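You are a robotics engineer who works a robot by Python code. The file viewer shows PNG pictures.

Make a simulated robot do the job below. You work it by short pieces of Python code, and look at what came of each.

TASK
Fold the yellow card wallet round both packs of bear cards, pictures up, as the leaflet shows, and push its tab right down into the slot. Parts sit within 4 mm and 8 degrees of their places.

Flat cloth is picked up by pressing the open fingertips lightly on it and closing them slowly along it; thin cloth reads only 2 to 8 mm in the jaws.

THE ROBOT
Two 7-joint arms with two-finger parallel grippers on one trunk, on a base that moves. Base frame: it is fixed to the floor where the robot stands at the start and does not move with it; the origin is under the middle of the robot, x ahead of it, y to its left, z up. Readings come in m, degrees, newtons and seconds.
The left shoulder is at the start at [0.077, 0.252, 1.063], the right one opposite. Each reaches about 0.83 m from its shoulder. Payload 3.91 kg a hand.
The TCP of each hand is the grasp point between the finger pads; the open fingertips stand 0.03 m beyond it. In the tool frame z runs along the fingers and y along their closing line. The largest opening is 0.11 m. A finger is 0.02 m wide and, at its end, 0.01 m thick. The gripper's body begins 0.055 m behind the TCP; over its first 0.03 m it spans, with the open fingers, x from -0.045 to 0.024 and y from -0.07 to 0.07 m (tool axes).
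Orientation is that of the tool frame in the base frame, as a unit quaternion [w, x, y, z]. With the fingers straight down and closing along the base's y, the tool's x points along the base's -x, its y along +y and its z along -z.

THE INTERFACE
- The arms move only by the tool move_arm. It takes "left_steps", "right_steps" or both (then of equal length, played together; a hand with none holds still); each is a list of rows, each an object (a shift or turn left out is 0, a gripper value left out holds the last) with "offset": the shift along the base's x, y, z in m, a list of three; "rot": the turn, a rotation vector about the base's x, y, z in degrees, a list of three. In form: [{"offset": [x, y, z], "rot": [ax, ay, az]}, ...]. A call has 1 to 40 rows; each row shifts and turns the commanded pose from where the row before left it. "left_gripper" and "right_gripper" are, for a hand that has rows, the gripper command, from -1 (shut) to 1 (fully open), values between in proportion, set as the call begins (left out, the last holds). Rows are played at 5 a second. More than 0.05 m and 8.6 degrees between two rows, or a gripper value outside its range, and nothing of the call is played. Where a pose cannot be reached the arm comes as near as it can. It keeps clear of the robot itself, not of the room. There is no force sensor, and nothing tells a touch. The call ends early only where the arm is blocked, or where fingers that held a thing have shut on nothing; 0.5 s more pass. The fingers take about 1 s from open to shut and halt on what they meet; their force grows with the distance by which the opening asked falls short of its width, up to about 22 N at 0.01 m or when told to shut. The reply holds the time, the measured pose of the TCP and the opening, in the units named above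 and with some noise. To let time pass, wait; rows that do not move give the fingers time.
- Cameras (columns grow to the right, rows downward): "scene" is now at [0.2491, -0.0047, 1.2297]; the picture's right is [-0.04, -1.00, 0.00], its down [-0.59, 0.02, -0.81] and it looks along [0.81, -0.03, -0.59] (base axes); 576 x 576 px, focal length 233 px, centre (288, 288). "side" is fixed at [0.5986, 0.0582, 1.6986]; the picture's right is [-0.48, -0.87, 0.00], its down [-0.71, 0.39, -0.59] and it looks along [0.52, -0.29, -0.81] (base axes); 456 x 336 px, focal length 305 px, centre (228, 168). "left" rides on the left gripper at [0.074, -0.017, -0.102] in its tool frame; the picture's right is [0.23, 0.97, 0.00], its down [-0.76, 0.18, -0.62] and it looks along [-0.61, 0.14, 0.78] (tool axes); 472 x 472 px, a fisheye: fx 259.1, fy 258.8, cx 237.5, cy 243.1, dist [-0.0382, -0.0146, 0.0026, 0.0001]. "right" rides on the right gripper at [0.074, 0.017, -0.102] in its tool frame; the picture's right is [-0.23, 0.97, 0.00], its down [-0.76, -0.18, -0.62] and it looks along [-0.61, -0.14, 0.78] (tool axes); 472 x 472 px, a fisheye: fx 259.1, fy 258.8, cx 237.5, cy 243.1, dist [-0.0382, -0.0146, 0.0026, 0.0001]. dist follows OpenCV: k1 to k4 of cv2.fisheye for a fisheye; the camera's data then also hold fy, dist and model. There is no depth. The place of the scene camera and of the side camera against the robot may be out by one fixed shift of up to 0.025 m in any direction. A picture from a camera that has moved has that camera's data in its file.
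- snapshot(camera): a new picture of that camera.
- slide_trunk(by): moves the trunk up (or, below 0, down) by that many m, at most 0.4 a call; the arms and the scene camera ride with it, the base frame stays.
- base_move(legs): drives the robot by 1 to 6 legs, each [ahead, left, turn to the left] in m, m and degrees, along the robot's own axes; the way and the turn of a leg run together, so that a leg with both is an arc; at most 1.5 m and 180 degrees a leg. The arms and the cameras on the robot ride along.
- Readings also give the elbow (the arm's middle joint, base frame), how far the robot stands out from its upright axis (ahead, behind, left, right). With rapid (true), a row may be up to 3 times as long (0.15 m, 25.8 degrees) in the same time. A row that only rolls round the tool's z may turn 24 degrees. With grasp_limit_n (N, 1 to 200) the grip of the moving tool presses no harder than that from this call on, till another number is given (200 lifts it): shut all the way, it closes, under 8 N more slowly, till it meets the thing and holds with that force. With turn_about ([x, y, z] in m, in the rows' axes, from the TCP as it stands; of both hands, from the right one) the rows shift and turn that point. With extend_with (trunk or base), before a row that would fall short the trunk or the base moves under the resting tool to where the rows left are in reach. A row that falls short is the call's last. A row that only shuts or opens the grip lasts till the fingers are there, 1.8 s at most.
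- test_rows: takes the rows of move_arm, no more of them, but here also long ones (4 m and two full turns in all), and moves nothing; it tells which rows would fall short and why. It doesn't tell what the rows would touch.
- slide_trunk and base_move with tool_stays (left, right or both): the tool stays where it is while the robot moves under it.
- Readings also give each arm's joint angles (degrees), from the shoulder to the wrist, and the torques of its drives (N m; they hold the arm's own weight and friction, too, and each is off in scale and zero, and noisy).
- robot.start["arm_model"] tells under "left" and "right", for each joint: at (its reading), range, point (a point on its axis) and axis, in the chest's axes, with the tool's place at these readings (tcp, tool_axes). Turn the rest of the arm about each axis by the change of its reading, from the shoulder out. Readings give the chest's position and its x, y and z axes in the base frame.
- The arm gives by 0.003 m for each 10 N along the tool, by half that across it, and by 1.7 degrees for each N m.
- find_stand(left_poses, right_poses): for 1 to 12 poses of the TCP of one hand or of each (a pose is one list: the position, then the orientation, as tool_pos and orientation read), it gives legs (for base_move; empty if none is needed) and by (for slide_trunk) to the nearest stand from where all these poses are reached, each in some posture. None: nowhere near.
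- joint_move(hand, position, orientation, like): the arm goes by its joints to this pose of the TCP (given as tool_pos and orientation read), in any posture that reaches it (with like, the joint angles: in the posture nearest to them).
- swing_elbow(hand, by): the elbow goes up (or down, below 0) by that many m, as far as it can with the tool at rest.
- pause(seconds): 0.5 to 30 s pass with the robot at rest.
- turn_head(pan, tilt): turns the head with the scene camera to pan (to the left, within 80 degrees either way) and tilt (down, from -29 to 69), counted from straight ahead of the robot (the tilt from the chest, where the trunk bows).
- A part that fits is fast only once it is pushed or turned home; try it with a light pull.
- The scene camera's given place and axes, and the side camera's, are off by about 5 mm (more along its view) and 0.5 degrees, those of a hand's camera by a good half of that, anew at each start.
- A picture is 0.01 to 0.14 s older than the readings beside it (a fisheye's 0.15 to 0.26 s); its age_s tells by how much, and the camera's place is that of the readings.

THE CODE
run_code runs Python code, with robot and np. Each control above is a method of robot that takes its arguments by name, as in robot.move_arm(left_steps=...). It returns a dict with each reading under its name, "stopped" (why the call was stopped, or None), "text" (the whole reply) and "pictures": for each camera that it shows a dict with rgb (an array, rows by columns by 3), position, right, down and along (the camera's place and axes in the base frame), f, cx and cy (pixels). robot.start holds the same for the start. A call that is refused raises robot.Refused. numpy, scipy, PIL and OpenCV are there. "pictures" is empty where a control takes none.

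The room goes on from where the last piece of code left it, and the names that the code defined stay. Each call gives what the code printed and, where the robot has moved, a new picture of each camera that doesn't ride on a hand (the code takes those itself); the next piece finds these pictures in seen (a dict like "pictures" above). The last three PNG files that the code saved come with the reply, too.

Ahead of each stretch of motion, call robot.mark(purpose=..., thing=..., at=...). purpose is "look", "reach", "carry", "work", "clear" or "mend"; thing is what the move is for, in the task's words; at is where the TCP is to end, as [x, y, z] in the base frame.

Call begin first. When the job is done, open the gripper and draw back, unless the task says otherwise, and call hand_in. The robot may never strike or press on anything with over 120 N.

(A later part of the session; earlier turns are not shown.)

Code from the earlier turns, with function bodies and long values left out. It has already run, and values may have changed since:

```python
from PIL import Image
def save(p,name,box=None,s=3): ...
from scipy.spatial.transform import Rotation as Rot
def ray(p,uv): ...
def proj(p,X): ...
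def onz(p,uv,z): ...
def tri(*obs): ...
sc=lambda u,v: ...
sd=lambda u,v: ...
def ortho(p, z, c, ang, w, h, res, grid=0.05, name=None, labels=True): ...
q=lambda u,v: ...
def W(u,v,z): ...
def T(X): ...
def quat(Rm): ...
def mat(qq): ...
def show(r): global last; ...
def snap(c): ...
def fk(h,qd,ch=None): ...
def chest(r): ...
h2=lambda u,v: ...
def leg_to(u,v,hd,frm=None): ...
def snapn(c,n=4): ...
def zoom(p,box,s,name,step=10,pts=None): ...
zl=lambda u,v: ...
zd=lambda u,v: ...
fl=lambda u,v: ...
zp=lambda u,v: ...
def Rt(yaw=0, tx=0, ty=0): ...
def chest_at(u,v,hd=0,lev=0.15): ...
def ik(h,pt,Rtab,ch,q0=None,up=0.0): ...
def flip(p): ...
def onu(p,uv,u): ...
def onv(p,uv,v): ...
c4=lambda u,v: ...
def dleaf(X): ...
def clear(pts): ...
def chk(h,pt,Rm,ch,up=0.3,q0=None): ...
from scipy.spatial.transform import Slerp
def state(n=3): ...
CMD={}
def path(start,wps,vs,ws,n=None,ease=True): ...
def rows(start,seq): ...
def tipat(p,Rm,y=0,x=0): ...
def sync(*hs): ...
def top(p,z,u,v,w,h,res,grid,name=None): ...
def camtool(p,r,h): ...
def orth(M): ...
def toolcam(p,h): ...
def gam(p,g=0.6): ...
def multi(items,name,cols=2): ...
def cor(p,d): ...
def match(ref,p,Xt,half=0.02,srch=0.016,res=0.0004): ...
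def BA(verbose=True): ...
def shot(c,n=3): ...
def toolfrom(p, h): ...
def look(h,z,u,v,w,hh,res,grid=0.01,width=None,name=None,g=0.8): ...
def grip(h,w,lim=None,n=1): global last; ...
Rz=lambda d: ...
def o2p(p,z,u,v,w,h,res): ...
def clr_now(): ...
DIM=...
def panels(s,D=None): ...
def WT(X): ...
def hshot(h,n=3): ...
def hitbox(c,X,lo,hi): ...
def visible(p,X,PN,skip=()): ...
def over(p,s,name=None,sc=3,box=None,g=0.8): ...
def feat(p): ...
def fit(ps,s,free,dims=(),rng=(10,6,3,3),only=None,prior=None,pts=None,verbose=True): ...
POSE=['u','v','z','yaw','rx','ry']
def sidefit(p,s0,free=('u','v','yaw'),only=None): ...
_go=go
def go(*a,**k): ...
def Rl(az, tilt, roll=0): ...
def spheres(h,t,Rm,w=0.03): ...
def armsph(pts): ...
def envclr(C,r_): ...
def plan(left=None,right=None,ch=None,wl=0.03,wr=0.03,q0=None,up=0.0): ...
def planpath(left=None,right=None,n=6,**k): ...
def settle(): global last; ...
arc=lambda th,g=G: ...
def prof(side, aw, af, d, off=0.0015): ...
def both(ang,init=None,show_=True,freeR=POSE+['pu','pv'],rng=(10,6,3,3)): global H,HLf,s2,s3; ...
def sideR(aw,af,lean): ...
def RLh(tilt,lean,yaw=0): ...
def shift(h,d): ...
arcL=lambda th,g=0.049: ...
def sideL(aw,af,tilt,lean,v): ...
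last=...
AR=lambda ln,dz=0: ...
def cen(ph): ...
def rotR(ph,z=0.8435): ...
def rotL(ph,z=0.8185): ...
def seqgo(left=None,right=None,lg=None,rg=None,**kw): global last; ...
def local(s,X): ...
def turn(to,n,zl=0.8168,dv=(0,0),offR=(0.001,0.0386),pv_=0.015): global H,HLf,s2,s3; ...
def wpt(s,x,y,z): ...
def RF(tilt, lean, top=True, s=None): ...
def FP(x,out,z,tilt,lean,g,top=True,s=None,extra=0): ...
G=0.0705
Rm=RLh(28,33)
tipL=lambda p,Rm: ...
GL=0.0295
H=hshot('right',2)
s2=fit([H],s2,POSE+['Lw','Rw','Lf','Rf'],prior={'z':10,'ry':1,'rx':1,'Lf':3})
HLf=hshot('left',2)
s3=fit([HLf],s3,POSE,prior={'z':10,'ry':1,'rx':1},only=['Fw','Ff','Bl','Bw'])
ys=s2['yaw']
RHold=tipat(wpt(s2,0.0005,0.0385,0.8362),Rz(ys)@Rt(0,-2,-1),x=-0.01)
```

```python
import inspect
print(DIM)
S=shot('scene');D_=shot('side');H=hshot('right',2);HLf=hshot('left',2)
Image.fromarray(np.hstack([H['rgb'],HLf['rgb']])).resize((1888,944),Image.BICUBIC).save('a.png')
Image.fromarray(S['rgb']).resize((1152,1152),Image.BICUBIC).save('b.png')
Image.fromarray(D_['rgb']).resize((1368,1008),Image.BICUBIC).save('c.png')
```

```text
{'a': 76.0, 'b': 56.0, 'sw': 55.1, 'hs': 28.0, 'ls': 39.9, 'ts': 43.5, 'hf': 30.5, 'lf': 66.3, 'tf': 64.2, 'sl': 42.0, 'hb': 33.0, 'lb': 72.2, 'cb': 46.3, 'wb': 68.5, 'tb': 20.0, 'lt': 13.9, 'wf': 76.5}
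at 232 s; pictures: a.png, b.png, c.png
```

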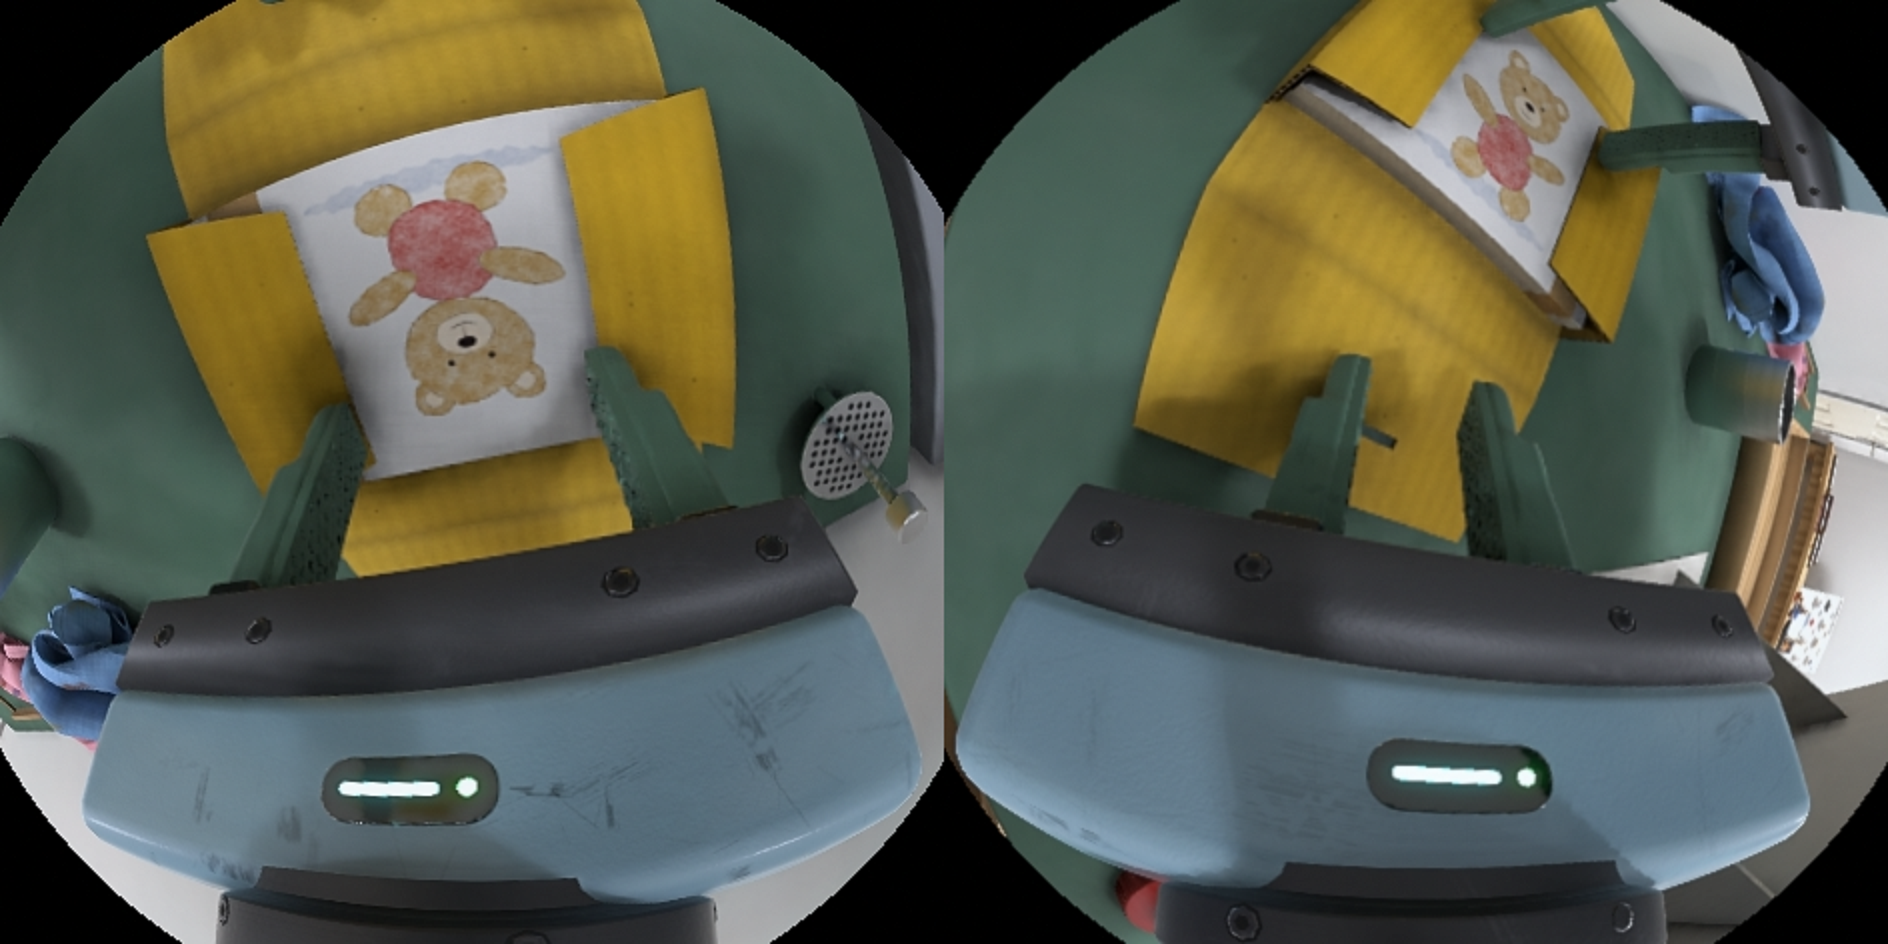

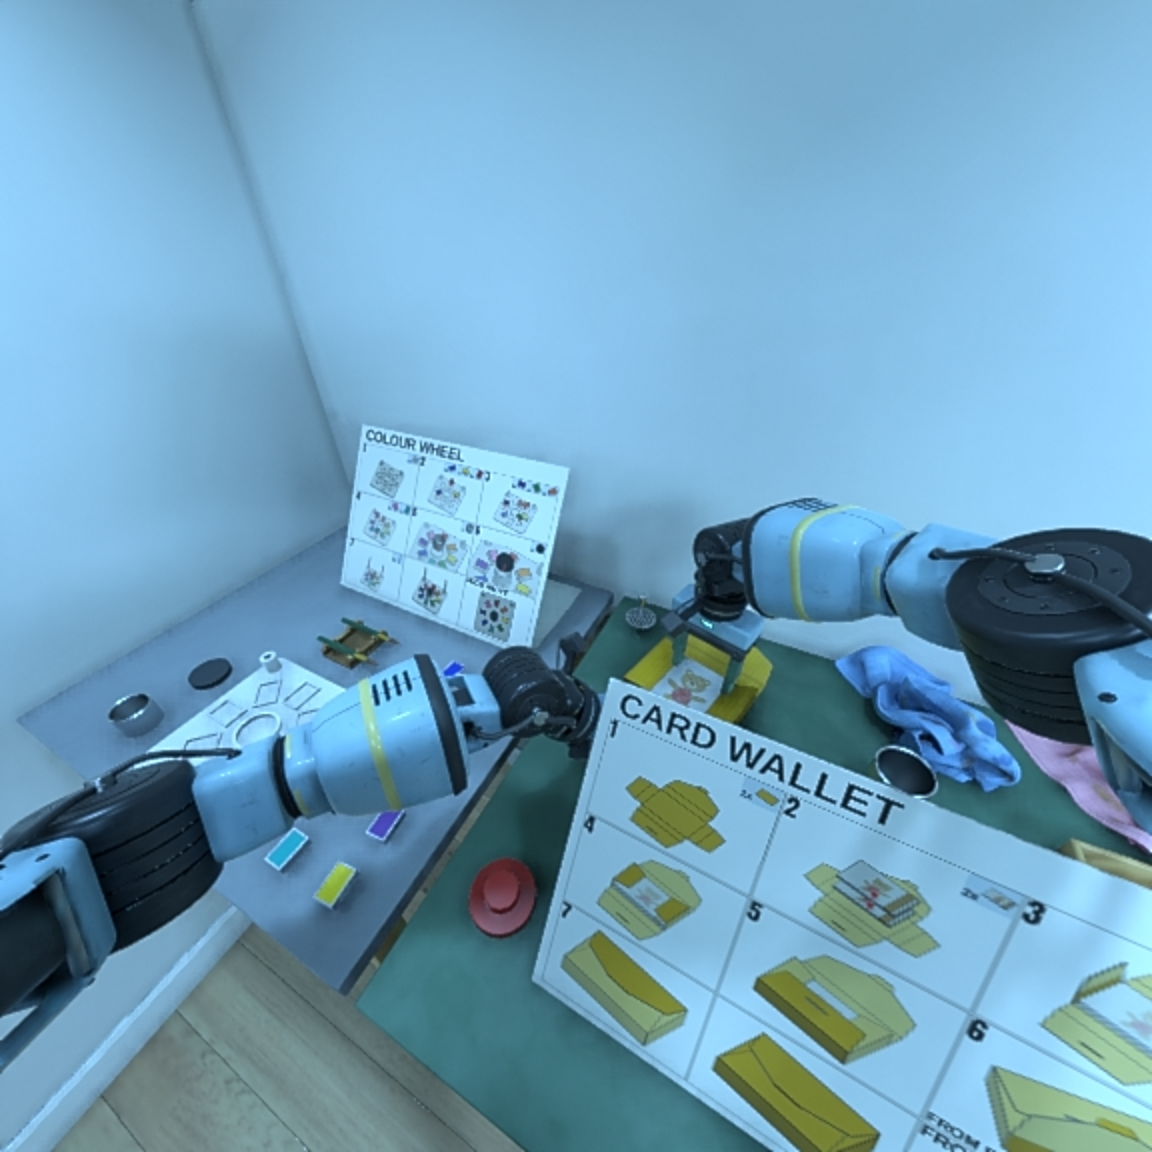

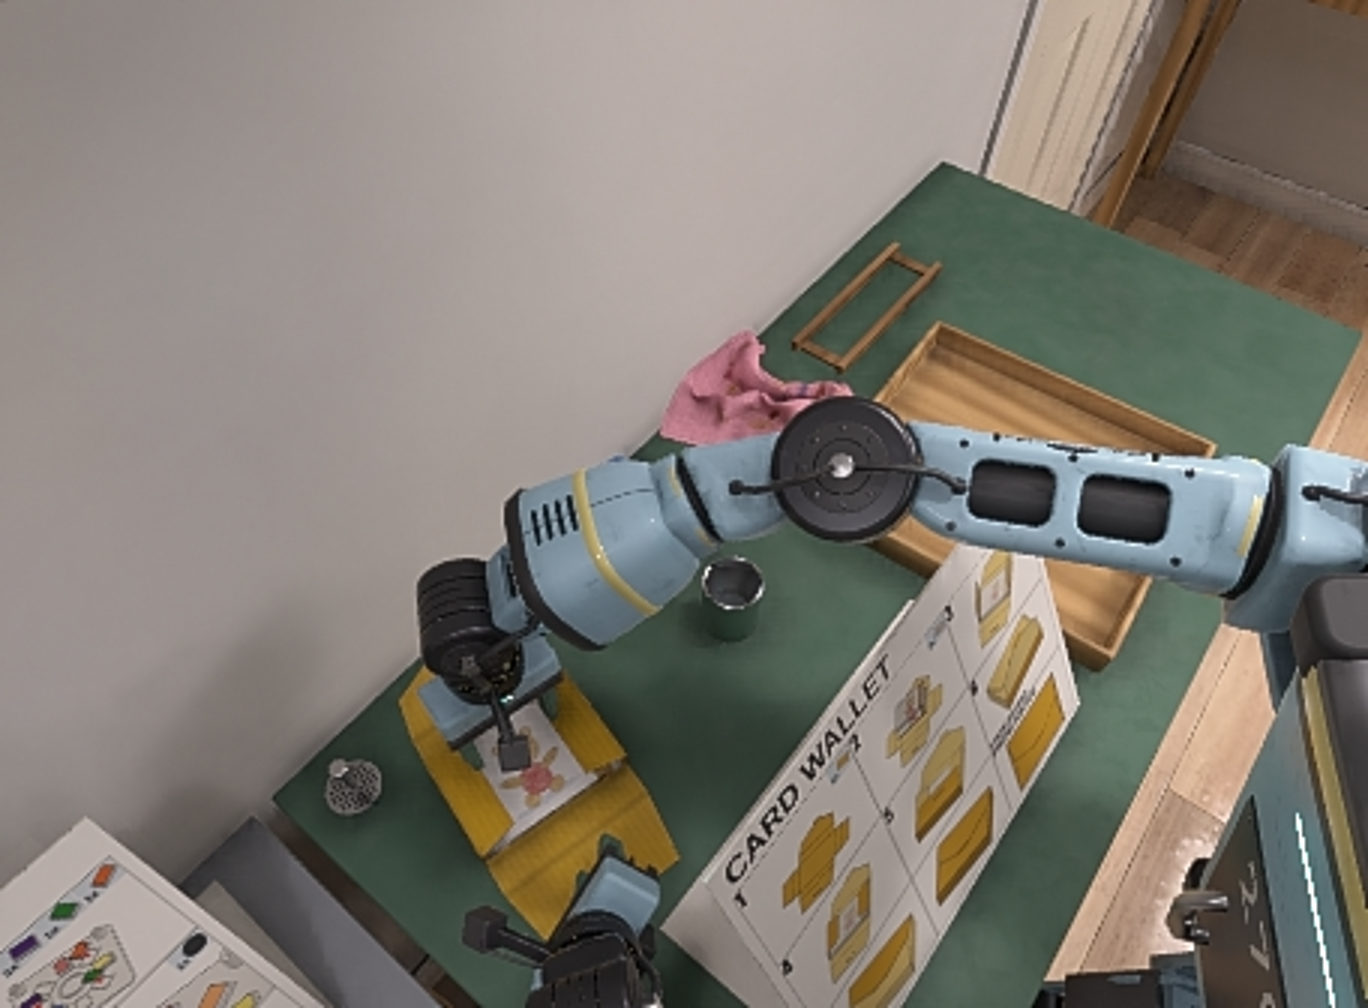

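```python
show(last);clr_now()
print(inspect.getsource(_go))
for x,t in ((-0.02,25),(-0.033,28),(-0.04,33),(-0.03,33),(-0.02,30),(-0.01,25)):
    print(x,t,end=' ');plan(FP(x,0.099,0.818,t,2.2,0.055),RHold,wl=0.055,wr=G)
print(robot.start['arm_model']['right'].keys() if isinstance(robot.start['arm_model']['right'],dict) else '')
print([ (j['range']) for j in robot.start['arm_model']['right']['joints']])
print([ (j['range']) for j in robot.start['arm_model']['left']['joints']])
```

```text
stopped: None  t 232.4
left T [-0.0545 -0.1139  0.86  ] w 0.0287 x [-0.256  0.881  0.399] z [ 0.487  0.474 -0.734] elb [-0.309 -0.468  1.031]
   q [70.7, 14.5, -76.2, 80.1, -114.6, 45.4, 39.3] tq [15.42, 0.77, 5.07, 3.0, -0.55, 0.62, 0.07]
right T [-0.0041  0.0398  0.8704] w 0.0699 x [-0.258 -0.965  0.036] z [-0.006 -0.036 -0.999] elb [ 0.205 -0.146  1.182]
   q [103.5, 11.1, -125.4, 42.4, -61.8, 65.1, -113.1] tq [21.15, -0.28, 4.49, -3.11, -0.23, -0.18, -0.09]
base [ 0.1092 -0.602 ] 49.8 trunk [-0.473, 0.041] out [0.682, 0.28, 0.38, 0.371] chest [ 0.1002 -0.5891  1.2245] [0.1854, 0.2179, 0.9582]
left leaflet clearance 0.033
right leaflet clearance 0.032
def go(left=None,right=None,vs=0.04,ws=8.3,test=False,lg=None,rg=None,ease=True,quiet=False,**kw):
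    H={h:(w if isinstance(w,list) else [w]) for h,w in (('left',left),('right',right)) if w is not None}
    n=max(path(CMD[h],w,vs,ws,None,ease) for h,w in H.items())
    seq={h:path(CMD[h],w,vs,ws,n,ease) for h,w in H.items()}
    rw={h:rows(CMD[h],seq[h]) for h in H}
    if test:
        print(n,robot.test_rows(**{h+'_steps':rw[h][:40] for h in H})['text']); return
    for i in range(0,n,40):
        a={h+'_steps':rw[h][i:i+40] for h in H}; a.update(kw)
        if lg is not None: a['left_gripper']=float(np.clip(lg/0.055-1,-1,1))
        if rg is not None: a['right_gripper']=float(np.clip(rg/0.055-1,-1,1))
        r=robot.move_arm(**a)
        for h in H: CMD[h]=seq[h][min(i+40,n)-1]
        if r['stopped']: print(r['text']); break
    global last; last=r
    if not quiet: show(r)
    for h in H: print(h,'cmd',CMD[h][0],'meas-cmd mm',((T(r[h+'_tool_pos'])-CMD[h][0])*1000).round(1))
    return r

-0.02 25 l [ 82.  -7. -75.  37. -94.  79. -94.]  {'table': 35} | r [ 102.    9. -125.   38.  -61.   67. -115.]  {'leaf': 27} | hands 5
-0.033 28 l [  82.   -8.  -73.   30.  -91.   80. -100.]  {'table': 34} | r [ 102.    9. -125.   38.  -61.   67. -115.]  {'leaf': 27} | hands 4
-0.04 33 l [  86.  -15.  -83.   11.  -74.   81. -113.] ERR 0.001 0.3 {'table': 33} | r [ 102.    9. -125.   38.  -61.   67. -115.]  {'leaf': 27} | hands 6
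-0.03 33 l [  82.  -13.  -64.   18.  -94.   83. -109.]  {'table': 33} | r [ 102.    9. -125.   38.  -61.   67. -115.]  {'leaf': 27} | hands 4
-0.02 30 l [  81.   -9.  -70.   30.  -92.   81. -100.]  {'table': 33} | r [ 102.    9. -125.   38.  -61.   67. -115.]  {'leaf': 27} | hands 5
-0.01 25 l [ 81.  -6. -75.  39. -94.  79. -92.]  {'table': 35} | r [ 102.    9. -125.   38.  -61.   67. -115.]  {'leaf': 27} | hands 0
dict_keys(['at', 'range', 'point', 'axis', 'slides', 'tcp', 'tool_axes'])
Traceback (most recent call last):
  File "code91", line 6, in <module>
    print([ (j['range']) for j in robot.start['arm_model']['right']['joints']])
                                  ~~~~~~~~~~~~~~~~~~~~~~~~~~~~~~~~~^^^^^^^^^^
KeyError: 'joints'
at 232 s; pictures: none, as the robot has not moved
```

```python
robot.mark(purpose='work',thing='side flaps of the yellow card wallet, held down',at=list(W(*RHold[0])))
print(last['right_joint torques'])
go(left=shift('left',[-0.004,-0.004,0.012]),right=RHold,vs=0.006,quiet=True)
settle();print(last['right_joint torques'],last['right_gripper_width'],(T(last['right_tool_pos'])-CMD['right'][0])*1000)
both(['Lw','Lf','Rw','Rf'],freeR=POSE)
```

```text
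[21.15, -0.28, 4.49, -3.11, -0.23, -0.18, -0.09]
left cmd [-0.0603 -0.1191  0.868 ] meas-cmd mm [-1.5 -0.4  1.1]
right cmd [-0.0068  0.0416  0.8665] meas-cmd mm [-1.7 -0.6  3.2]
[18.89, 0.06, 3.27, -2.92, -0.3, -0.55, -0.03] 0.07 [-1.9106 -0.4946  3.1739]
n 312 med 0.11 u=-14.5(0.3) v=14.5(0.1) z=816.9(0.2) yaw=-14.8(0.1) rx=-0.4(0.1) ry=0.0(0.4) Lw=86.9(0.6) Lf=104.0(7.1) Rw=92.3(0.5) Rf=110.4(20.9)
n 362 med 0.11 u=-13.7(0.2) v=13.6(0.1) z=820.1(0.4) yaw=-15.1(0.1) rx=0.1(0.1) ry=-0.5(0.3) pu=-1.5(0.6) pv=-0.3(0.5) Lw=82.8(0.5) Lf=108.3(0.8) Rw=92.9(0.7) Rf=104.6(1.1)
at 234 s; pictures: scene, side, a.png, b.png
```

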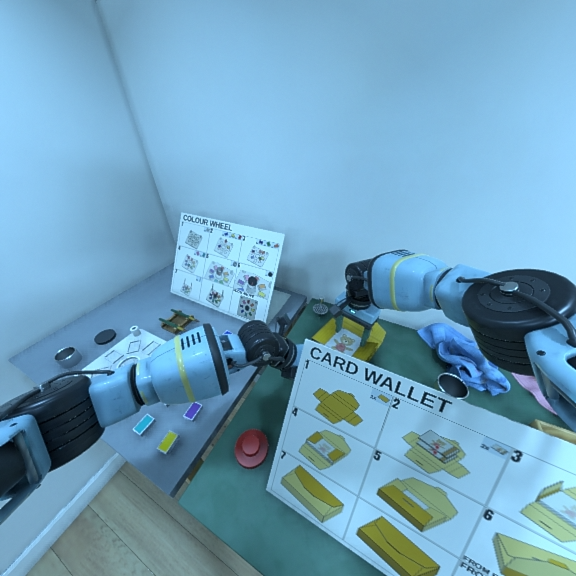

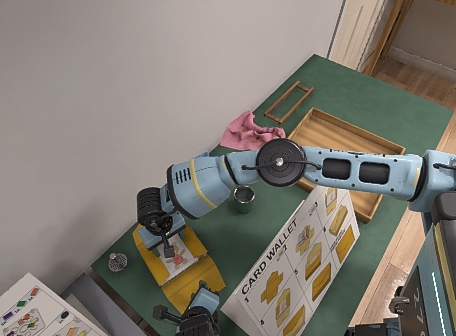

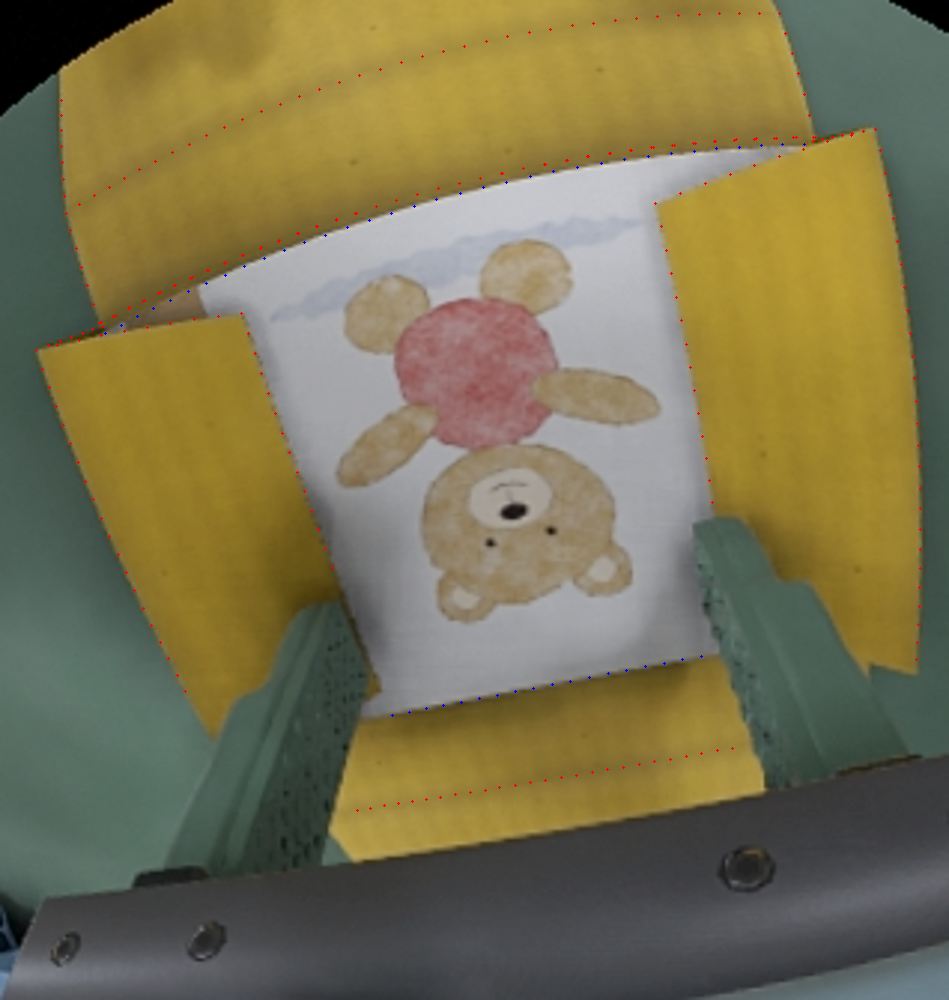

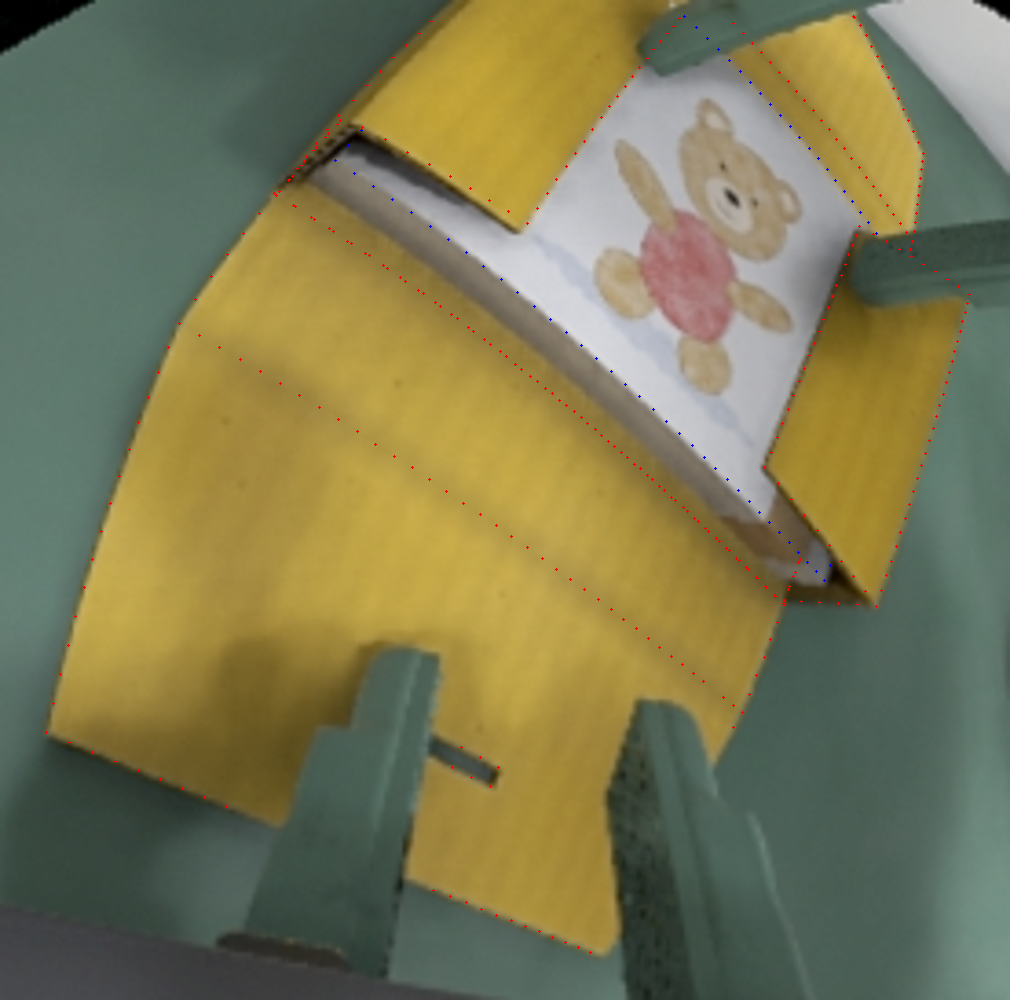

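```python
sF=dict(s3)
pre=FP(-0.028,0.104,0.826,27,2.2,0.057,s=sF)
mid=(np.array([(CMD['left'][0][0]+pre[0][0])/2-0.005,-0.128,0.872]),Slerp([0,1],Rot.from_matrix([CMD['left'][1],pre[1]]))(0.55).as_matrix())
print(pre[0])
planpath(left=[mid,pre],n=8,wl=0.057,wr=G)
go(left=[mid,pre],test=True)
```

```text
[-0.0799 -0.1061  0.8583]
l [  74.   16.  -78.   79. -104.   46.   21.]  {'table': 34} | hands 51
l [ 77.  16. -82.  76. -93.  47.   1.]  {'table': 37} | hands 39
l [ 73.  14. -73.  72. -93.  57. -17.]  {} | hands 27
l [ 79.  13. -80.  68. -84.  58. -33.]  {} | hands 19
l [ 76.   8. -71.  62. -90.  69. -49.]  {} | hands 11
l [ 79.   4. -74.  54. -87.  72. -65.]  {} | hands 4
l [ 80.  -1. -72.  46. -91.  78. -80.]  {} | hands 4
l [ 82.  -5. -74.  37. -92.  80. -96.]  {} | hands 9
16 every row is in reach
at 234 s; pictures: scene, side
```

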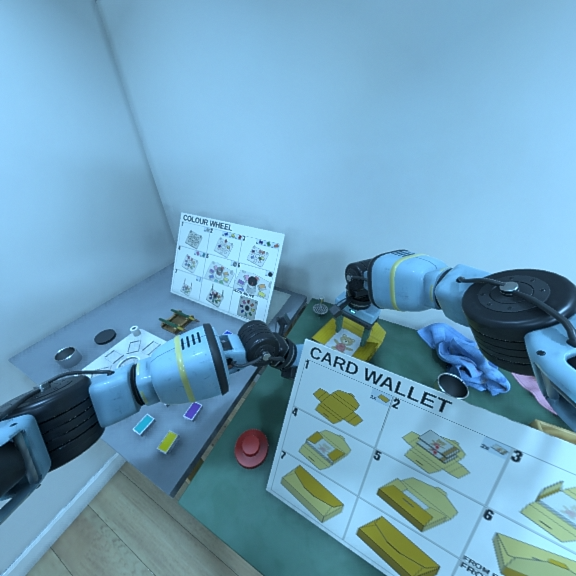

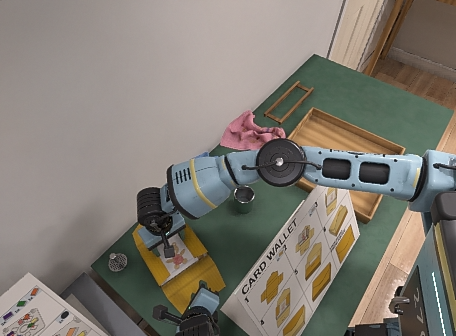

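```python
pre2=FP(-0.028,0.122,0.832,27,2.2,0.057,s=sF)
mid=(mid[0]+[-0.003,-0.004,0],mid[1])
planpath(left=[mid,pre2,pre],n=8,wl=0.057,wr=G)
robot.mark(purpose='reach',thing='edge of the slot flap',at=list(W(*pre[0])))
go(left=[mid,pre2,pre],lg=0.057,vs=0.015);settle();clr_now()
HLf=hshot('left',3);s3=fit([HLf],s3,POSE+['pu','pv','Lw','Lf','Rw','Rf'],prior={'z':10,'ry':1,'rx':1});over(HLf,s3,'b.png')
D_=shot('side');zoom(D_,(110,190,260,336),6,'a.png')
```

```text
l [  74.   16.  -78.   80. -104.   46.   20.]  {'table': 34} | hands 52
l [ 77.  16. -82.  76. -92.  47.  -0.]  {'table': 38} | hands 40
l [ 74.  14. -73.  72. -93.  58. -19.]  {} | hands 30
l [ 75.  12. -72.  69. -90.  64. -35.]  {} | hands 23
l [ 76.   9. -73.  63. -89.  69. -51.]  {} | hands 17
l [ 78.   6. -72.  57. -90.  74. -66.]  {} | hands 15
l [ 80.   3. -74.  52. -90.  78. -80.]  {} | hands 21
l [ 82.  -6. -74.  37. -92.  80. -96.]  {} | hands 9
stopped: None  t 238.1
left T [-0.0797 -0.1082  0.8586] w 0.0572 x [ 0.854 -0.249  0.457] z [ 0.45  -0.088 -0.889] elb [-0.222 -0.388  1.097]
   q [84.0, -4.8, -80.0, 37.2, -85.3, 78.2, -95.6] tq [21.09, -3.36, 4.42, 4.13, 0.4, 0.21, 0.15]
right T [-0.0078  0.0415  0.8693] w 0.0699 x [-0.258 -0.965  0.035] z [ 0.006 -0.038 -0.999] elb [ 0.194 -0.149  1.175]
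   q [102.2, 9.3, -125.1, 38.3, -61.4, 66.8, -114.7] tq [18.73, 0.42, 3.13, -2.74, -0.26, -0.3, -0.01]
base [ 0.1092 -0.602 ] 49.8 trunk [-0.473, 0.041] out [0.687, 0.28, 0.312, 0.36] chest [ 0.0998 -0.5893  1.2248] [0.1846, 0.2175, 0.9584]
left cmd [-0.0799 -0.1061  0.8583] meas-cmd mm [ 0.2 -2.1  0.3]
left leaflet clearance 0.076
right leaflet clearance 0.024
n 255 med 0.12 u=-13.4(0.3) v=14.1(0.2) z=819.8(0.5) yaw=-15.3(0.1) rx=-0.2(0.2) ry=0.6(0.4) pu=-2.8(1.2) pv=-1.5(0.5) Lw=86.2(1.4) Lf=114.9(1.8) Rw=94.7(0.6) Rf=104.8(2.2)
at 239 s; pictures: scene, side, b.png, a.png
```

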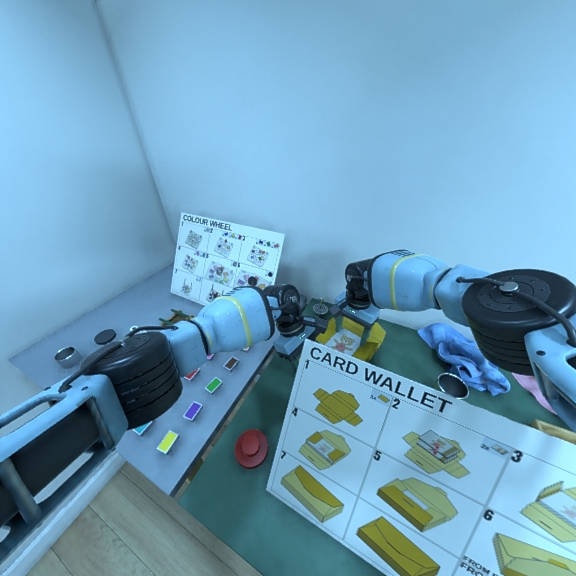

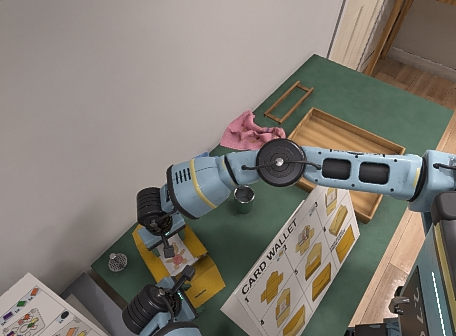

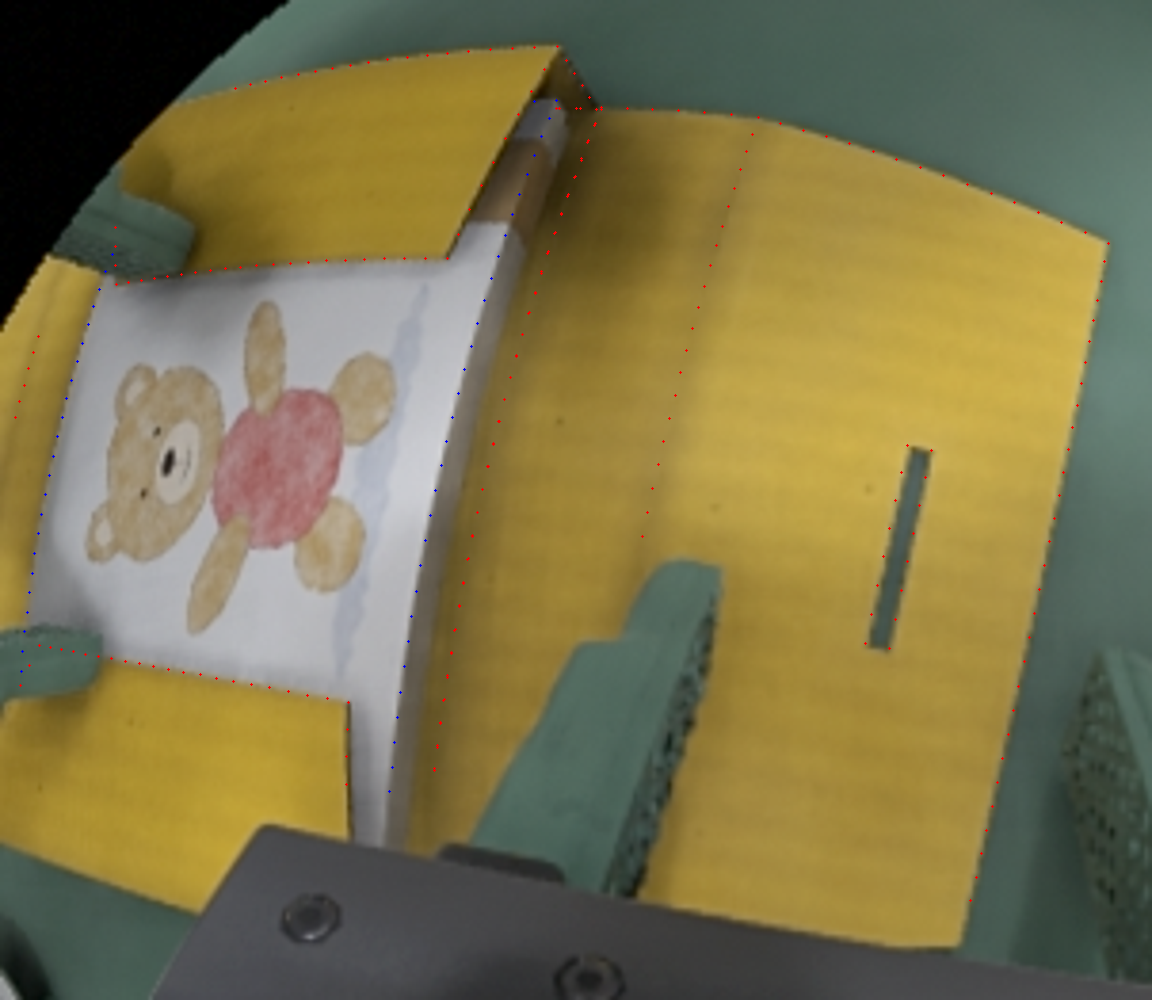

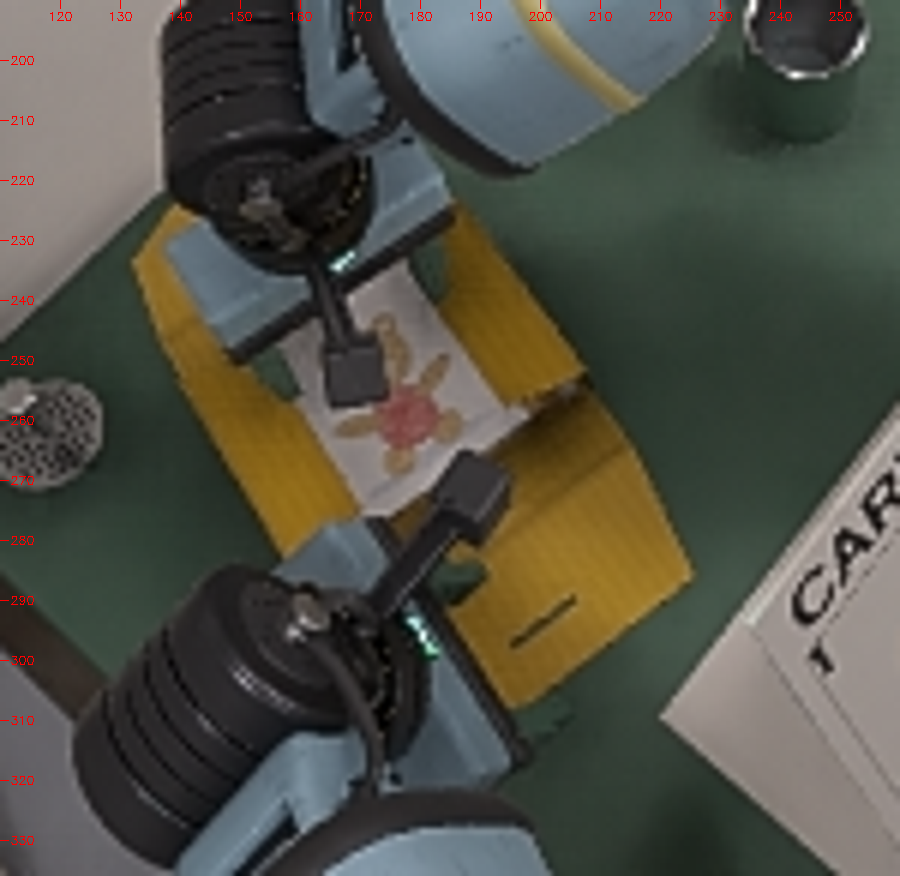

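```python
import linecache
ks=[k for k in linecache.cache if 'code' in k and 'python' not in k]; print(ks[-8:], FP.__code__.co_filename)
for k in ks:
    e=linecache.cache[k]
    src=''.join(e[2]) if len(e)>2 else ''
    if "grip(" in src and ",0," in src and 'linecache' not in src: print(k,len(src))
```

```text
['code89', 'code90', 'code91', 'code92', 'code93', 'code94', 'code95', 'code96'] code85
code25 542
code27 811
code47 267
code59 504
at 239 s; pictures: none, as the robot has not moved
```

```python
sF=dict(s3);XF=-0.028
p0=FP(XF,0.0992,0.8182,27,2.3,0.057,s=sF)
robot.mark(purpose='reach',thing='edge of the slot flap',at=list(W(*p0[0])))
t0=last['left_joint torques']
go(left=p0,vs=0.005,quiet=True);print(t0,last['left_joint torques'],last['right_joint torques'])
HLf=hshot('left',2);zoom(HLf,(140,120,420,320),4,'b.png',step=20)
```

```text
left cmd [-0.0788 -0.1007  0.8506] meas-cmd mm [-0.3 -0.6  2.1]
[20.88, -3.06, 4.84, 4.25, 0.45, 0.33, 0.1] [20.18, -4.27, 3.24, 3.43, 0.2, -0.29, -0.02] [18.4, 0.37, 3.11, -2.44, -0.18, -0.1, 0.0]
at 240 s; pictures: scene, side, b.png
```

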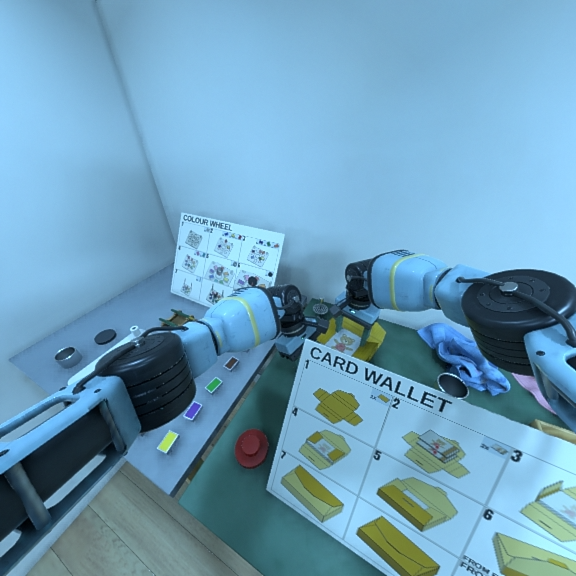

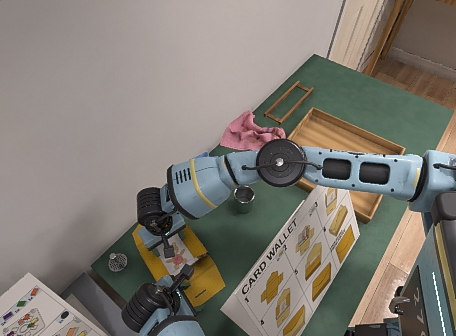

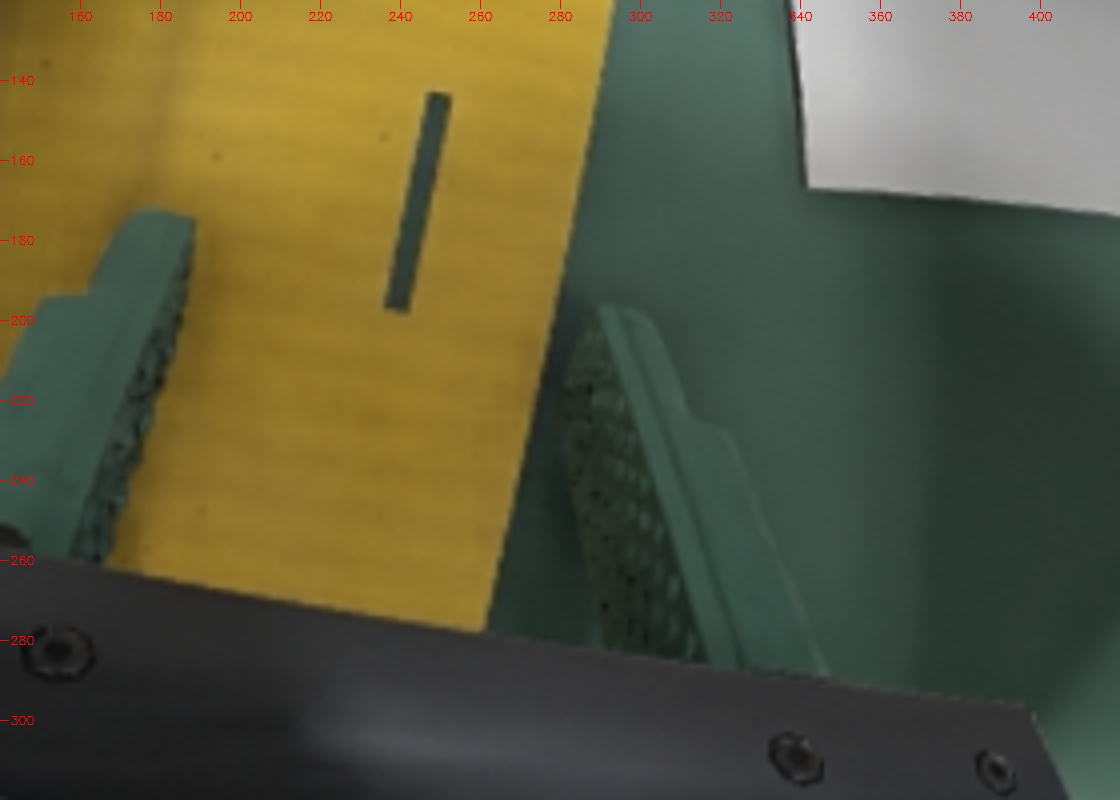

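```python
robot.mark(purpose='work',thing='slot flap, caught by its edge',at=list(W(*p0[0])))
grip('left',0,2)
print(last['left_joint torques'],last['right_joint torques'],last['right_gripper_width'],(T(last['left_tool_pos'])-CMD['left'][0])*1000)
HLf=hshot('left',2);zoom(HLf,(140,120,420,320),4,'b.png',step=20)
s3=fit([HLf],s3,POSE+['Fw','Ff'],prior={'z':10,'ry':1,'rx':1})
```

```text
left width 0.0448 None
[20.27, -4.99, 4.2, 3.85, 0.32, -1.47, 0.16] [17.65, -1.64, 4.22, -0.66, 0.7, 0.46, -0.13] 0.0698 [-1.815  -1.5637  1.4113]
n 228 med 0.12 u=-12.6(0.1) v=17.6(0.1) z=819.3(0.2) yaw=-15.3(0.1) rx=0.1(0.2) ry=0.5(0.3) Fw=-1.0(1.3) Ff=1.1(1.9)
at 247 s; pictures: scene, side, b.png
```

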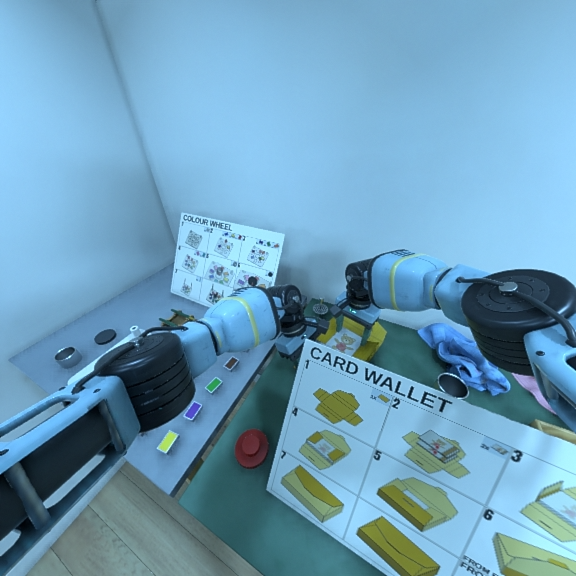

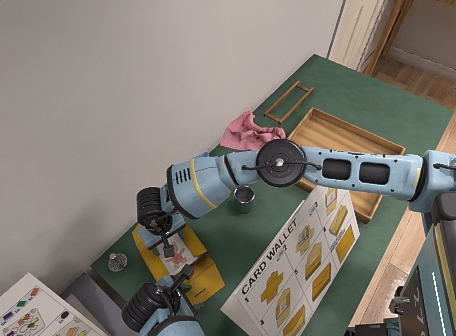

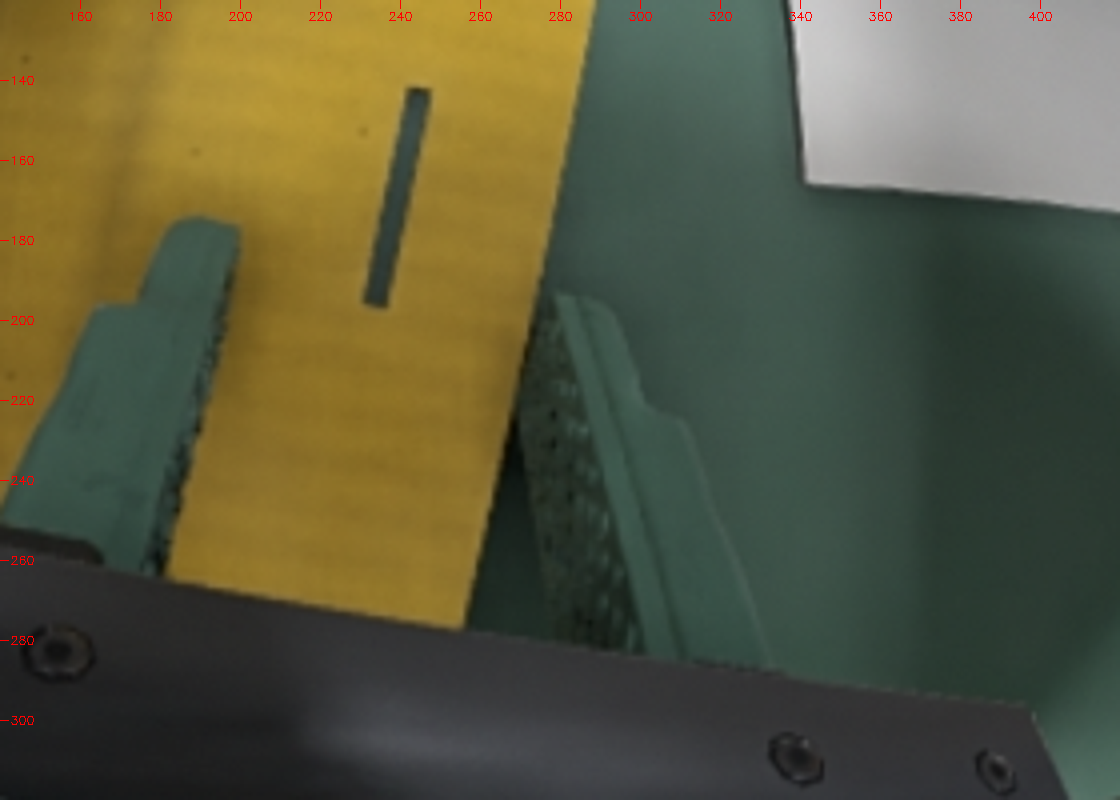

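```python
g=0.0448
arc=[]
for th,r_,ln in ((6,0.0932,4),(15,0.093,10),(30,0.092,20),(45,0.090,30)):
    a=np.radians(th); arc.append(FP(XF,r_*np.cos(a),0.8186+r_*np.sin(a),27,ln,g,s=sF))
for p in arc: plan(p,None,wl=0.035,wr=G)
go(left=arc,vs=0.014,test=True)
```

```text
l [ 84.  -5. -79.  37. -86.  77. -96.]  {} | hands 10
l [ 83.   2. -78.  50. -88.  73. -92.]  {} | hands 7
l [ 83.   8. -78.  63. -89.  64. -91.]  {} | hands 5
l [ 82.  12. -77.  69. -91.  56. -92.]  {} | hands 15
8 every row is in reach
at 249 s; pictures: scene, side
```

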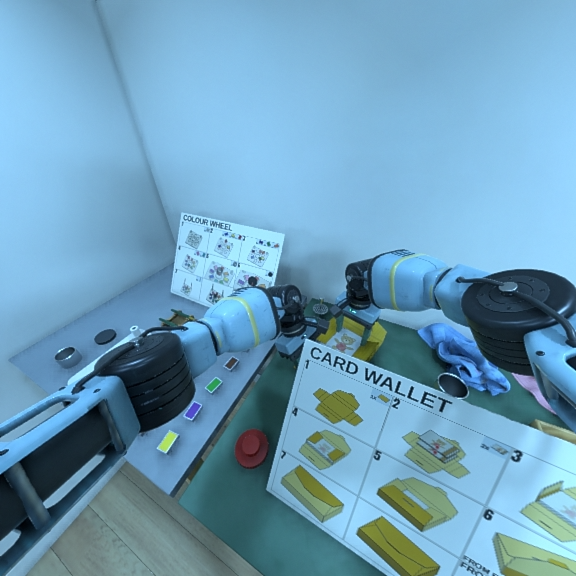

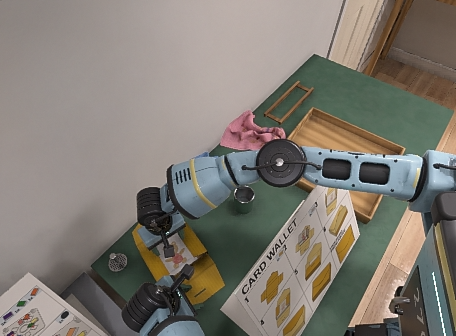

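```python
arc=[]
for th,r_,ln in ((6,0.0932,4),(15,0.093,11),(30,0.092,22.5),(45,0.089,32)):
    a=np.radians(th); arc.append(FP(XF,r_*np.cos(a),0.8186+r_*np.sin(a),27,ln,g,s=sF))
robot.mark(purpose='work',thing='slot flap, folded up',at=list(W(*arc[-1][0])))
go(left=arc,vs=0.013,quiet=True);print(last['left_gripper_width'])
grip('left',0.024,20)
HLf=hshot('left',2);H=hshot('right',2)
Image.fromarray(np.hstack([H['rgb'],HLf['rgb']])).resize((1888,944),Image.BICUBIC).save('a.png')
show(last)
```

```text
left cmd [-0.0758 -0.0896  0.9199] meas-cmd mm [-0.7  1.2 -0.6]
0.0257
left width 0.024 None
stopped: None  t 253.1
left T [-0.0761 -0.0887  0.9193] w 0.024 x [ 0.794 -0.471  0.383] z [ 0.563  0.336 -0.755] elb [-0.306 -0.437  1.078]
   q [80.6, 12.5, -75.4, 71.1, -92.9, 54.9, -92.4] tq [20.04, -1.82, 7.38, 5.05, 0.31, -0.21, 0.17]
right T [-0.0063  0.0441  0.8698] w 0.0697 x [-0.256 -0.966  0.029] z [ 0.01  -0.033 -0.999] elb [ 0.194 -0.149  1.175]
   q [102.2, 9.2, -125.3, 38.1, -61.6, 66.8, -114.9] tq [17.49, -1.45, 3.86, -1.11, 0.45, 0.2, -0.09]
base [ 0.1092 -0.602 ] 49.8 trunk [-0.473, 0.041] out [0.688, 0.28, 0.371, 0.36] chest [ 0.1001 -0.5889  1.2237] [0.185, 0.2176, 0.9584]
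at 253 s; pictures: scene, side, a.png
```

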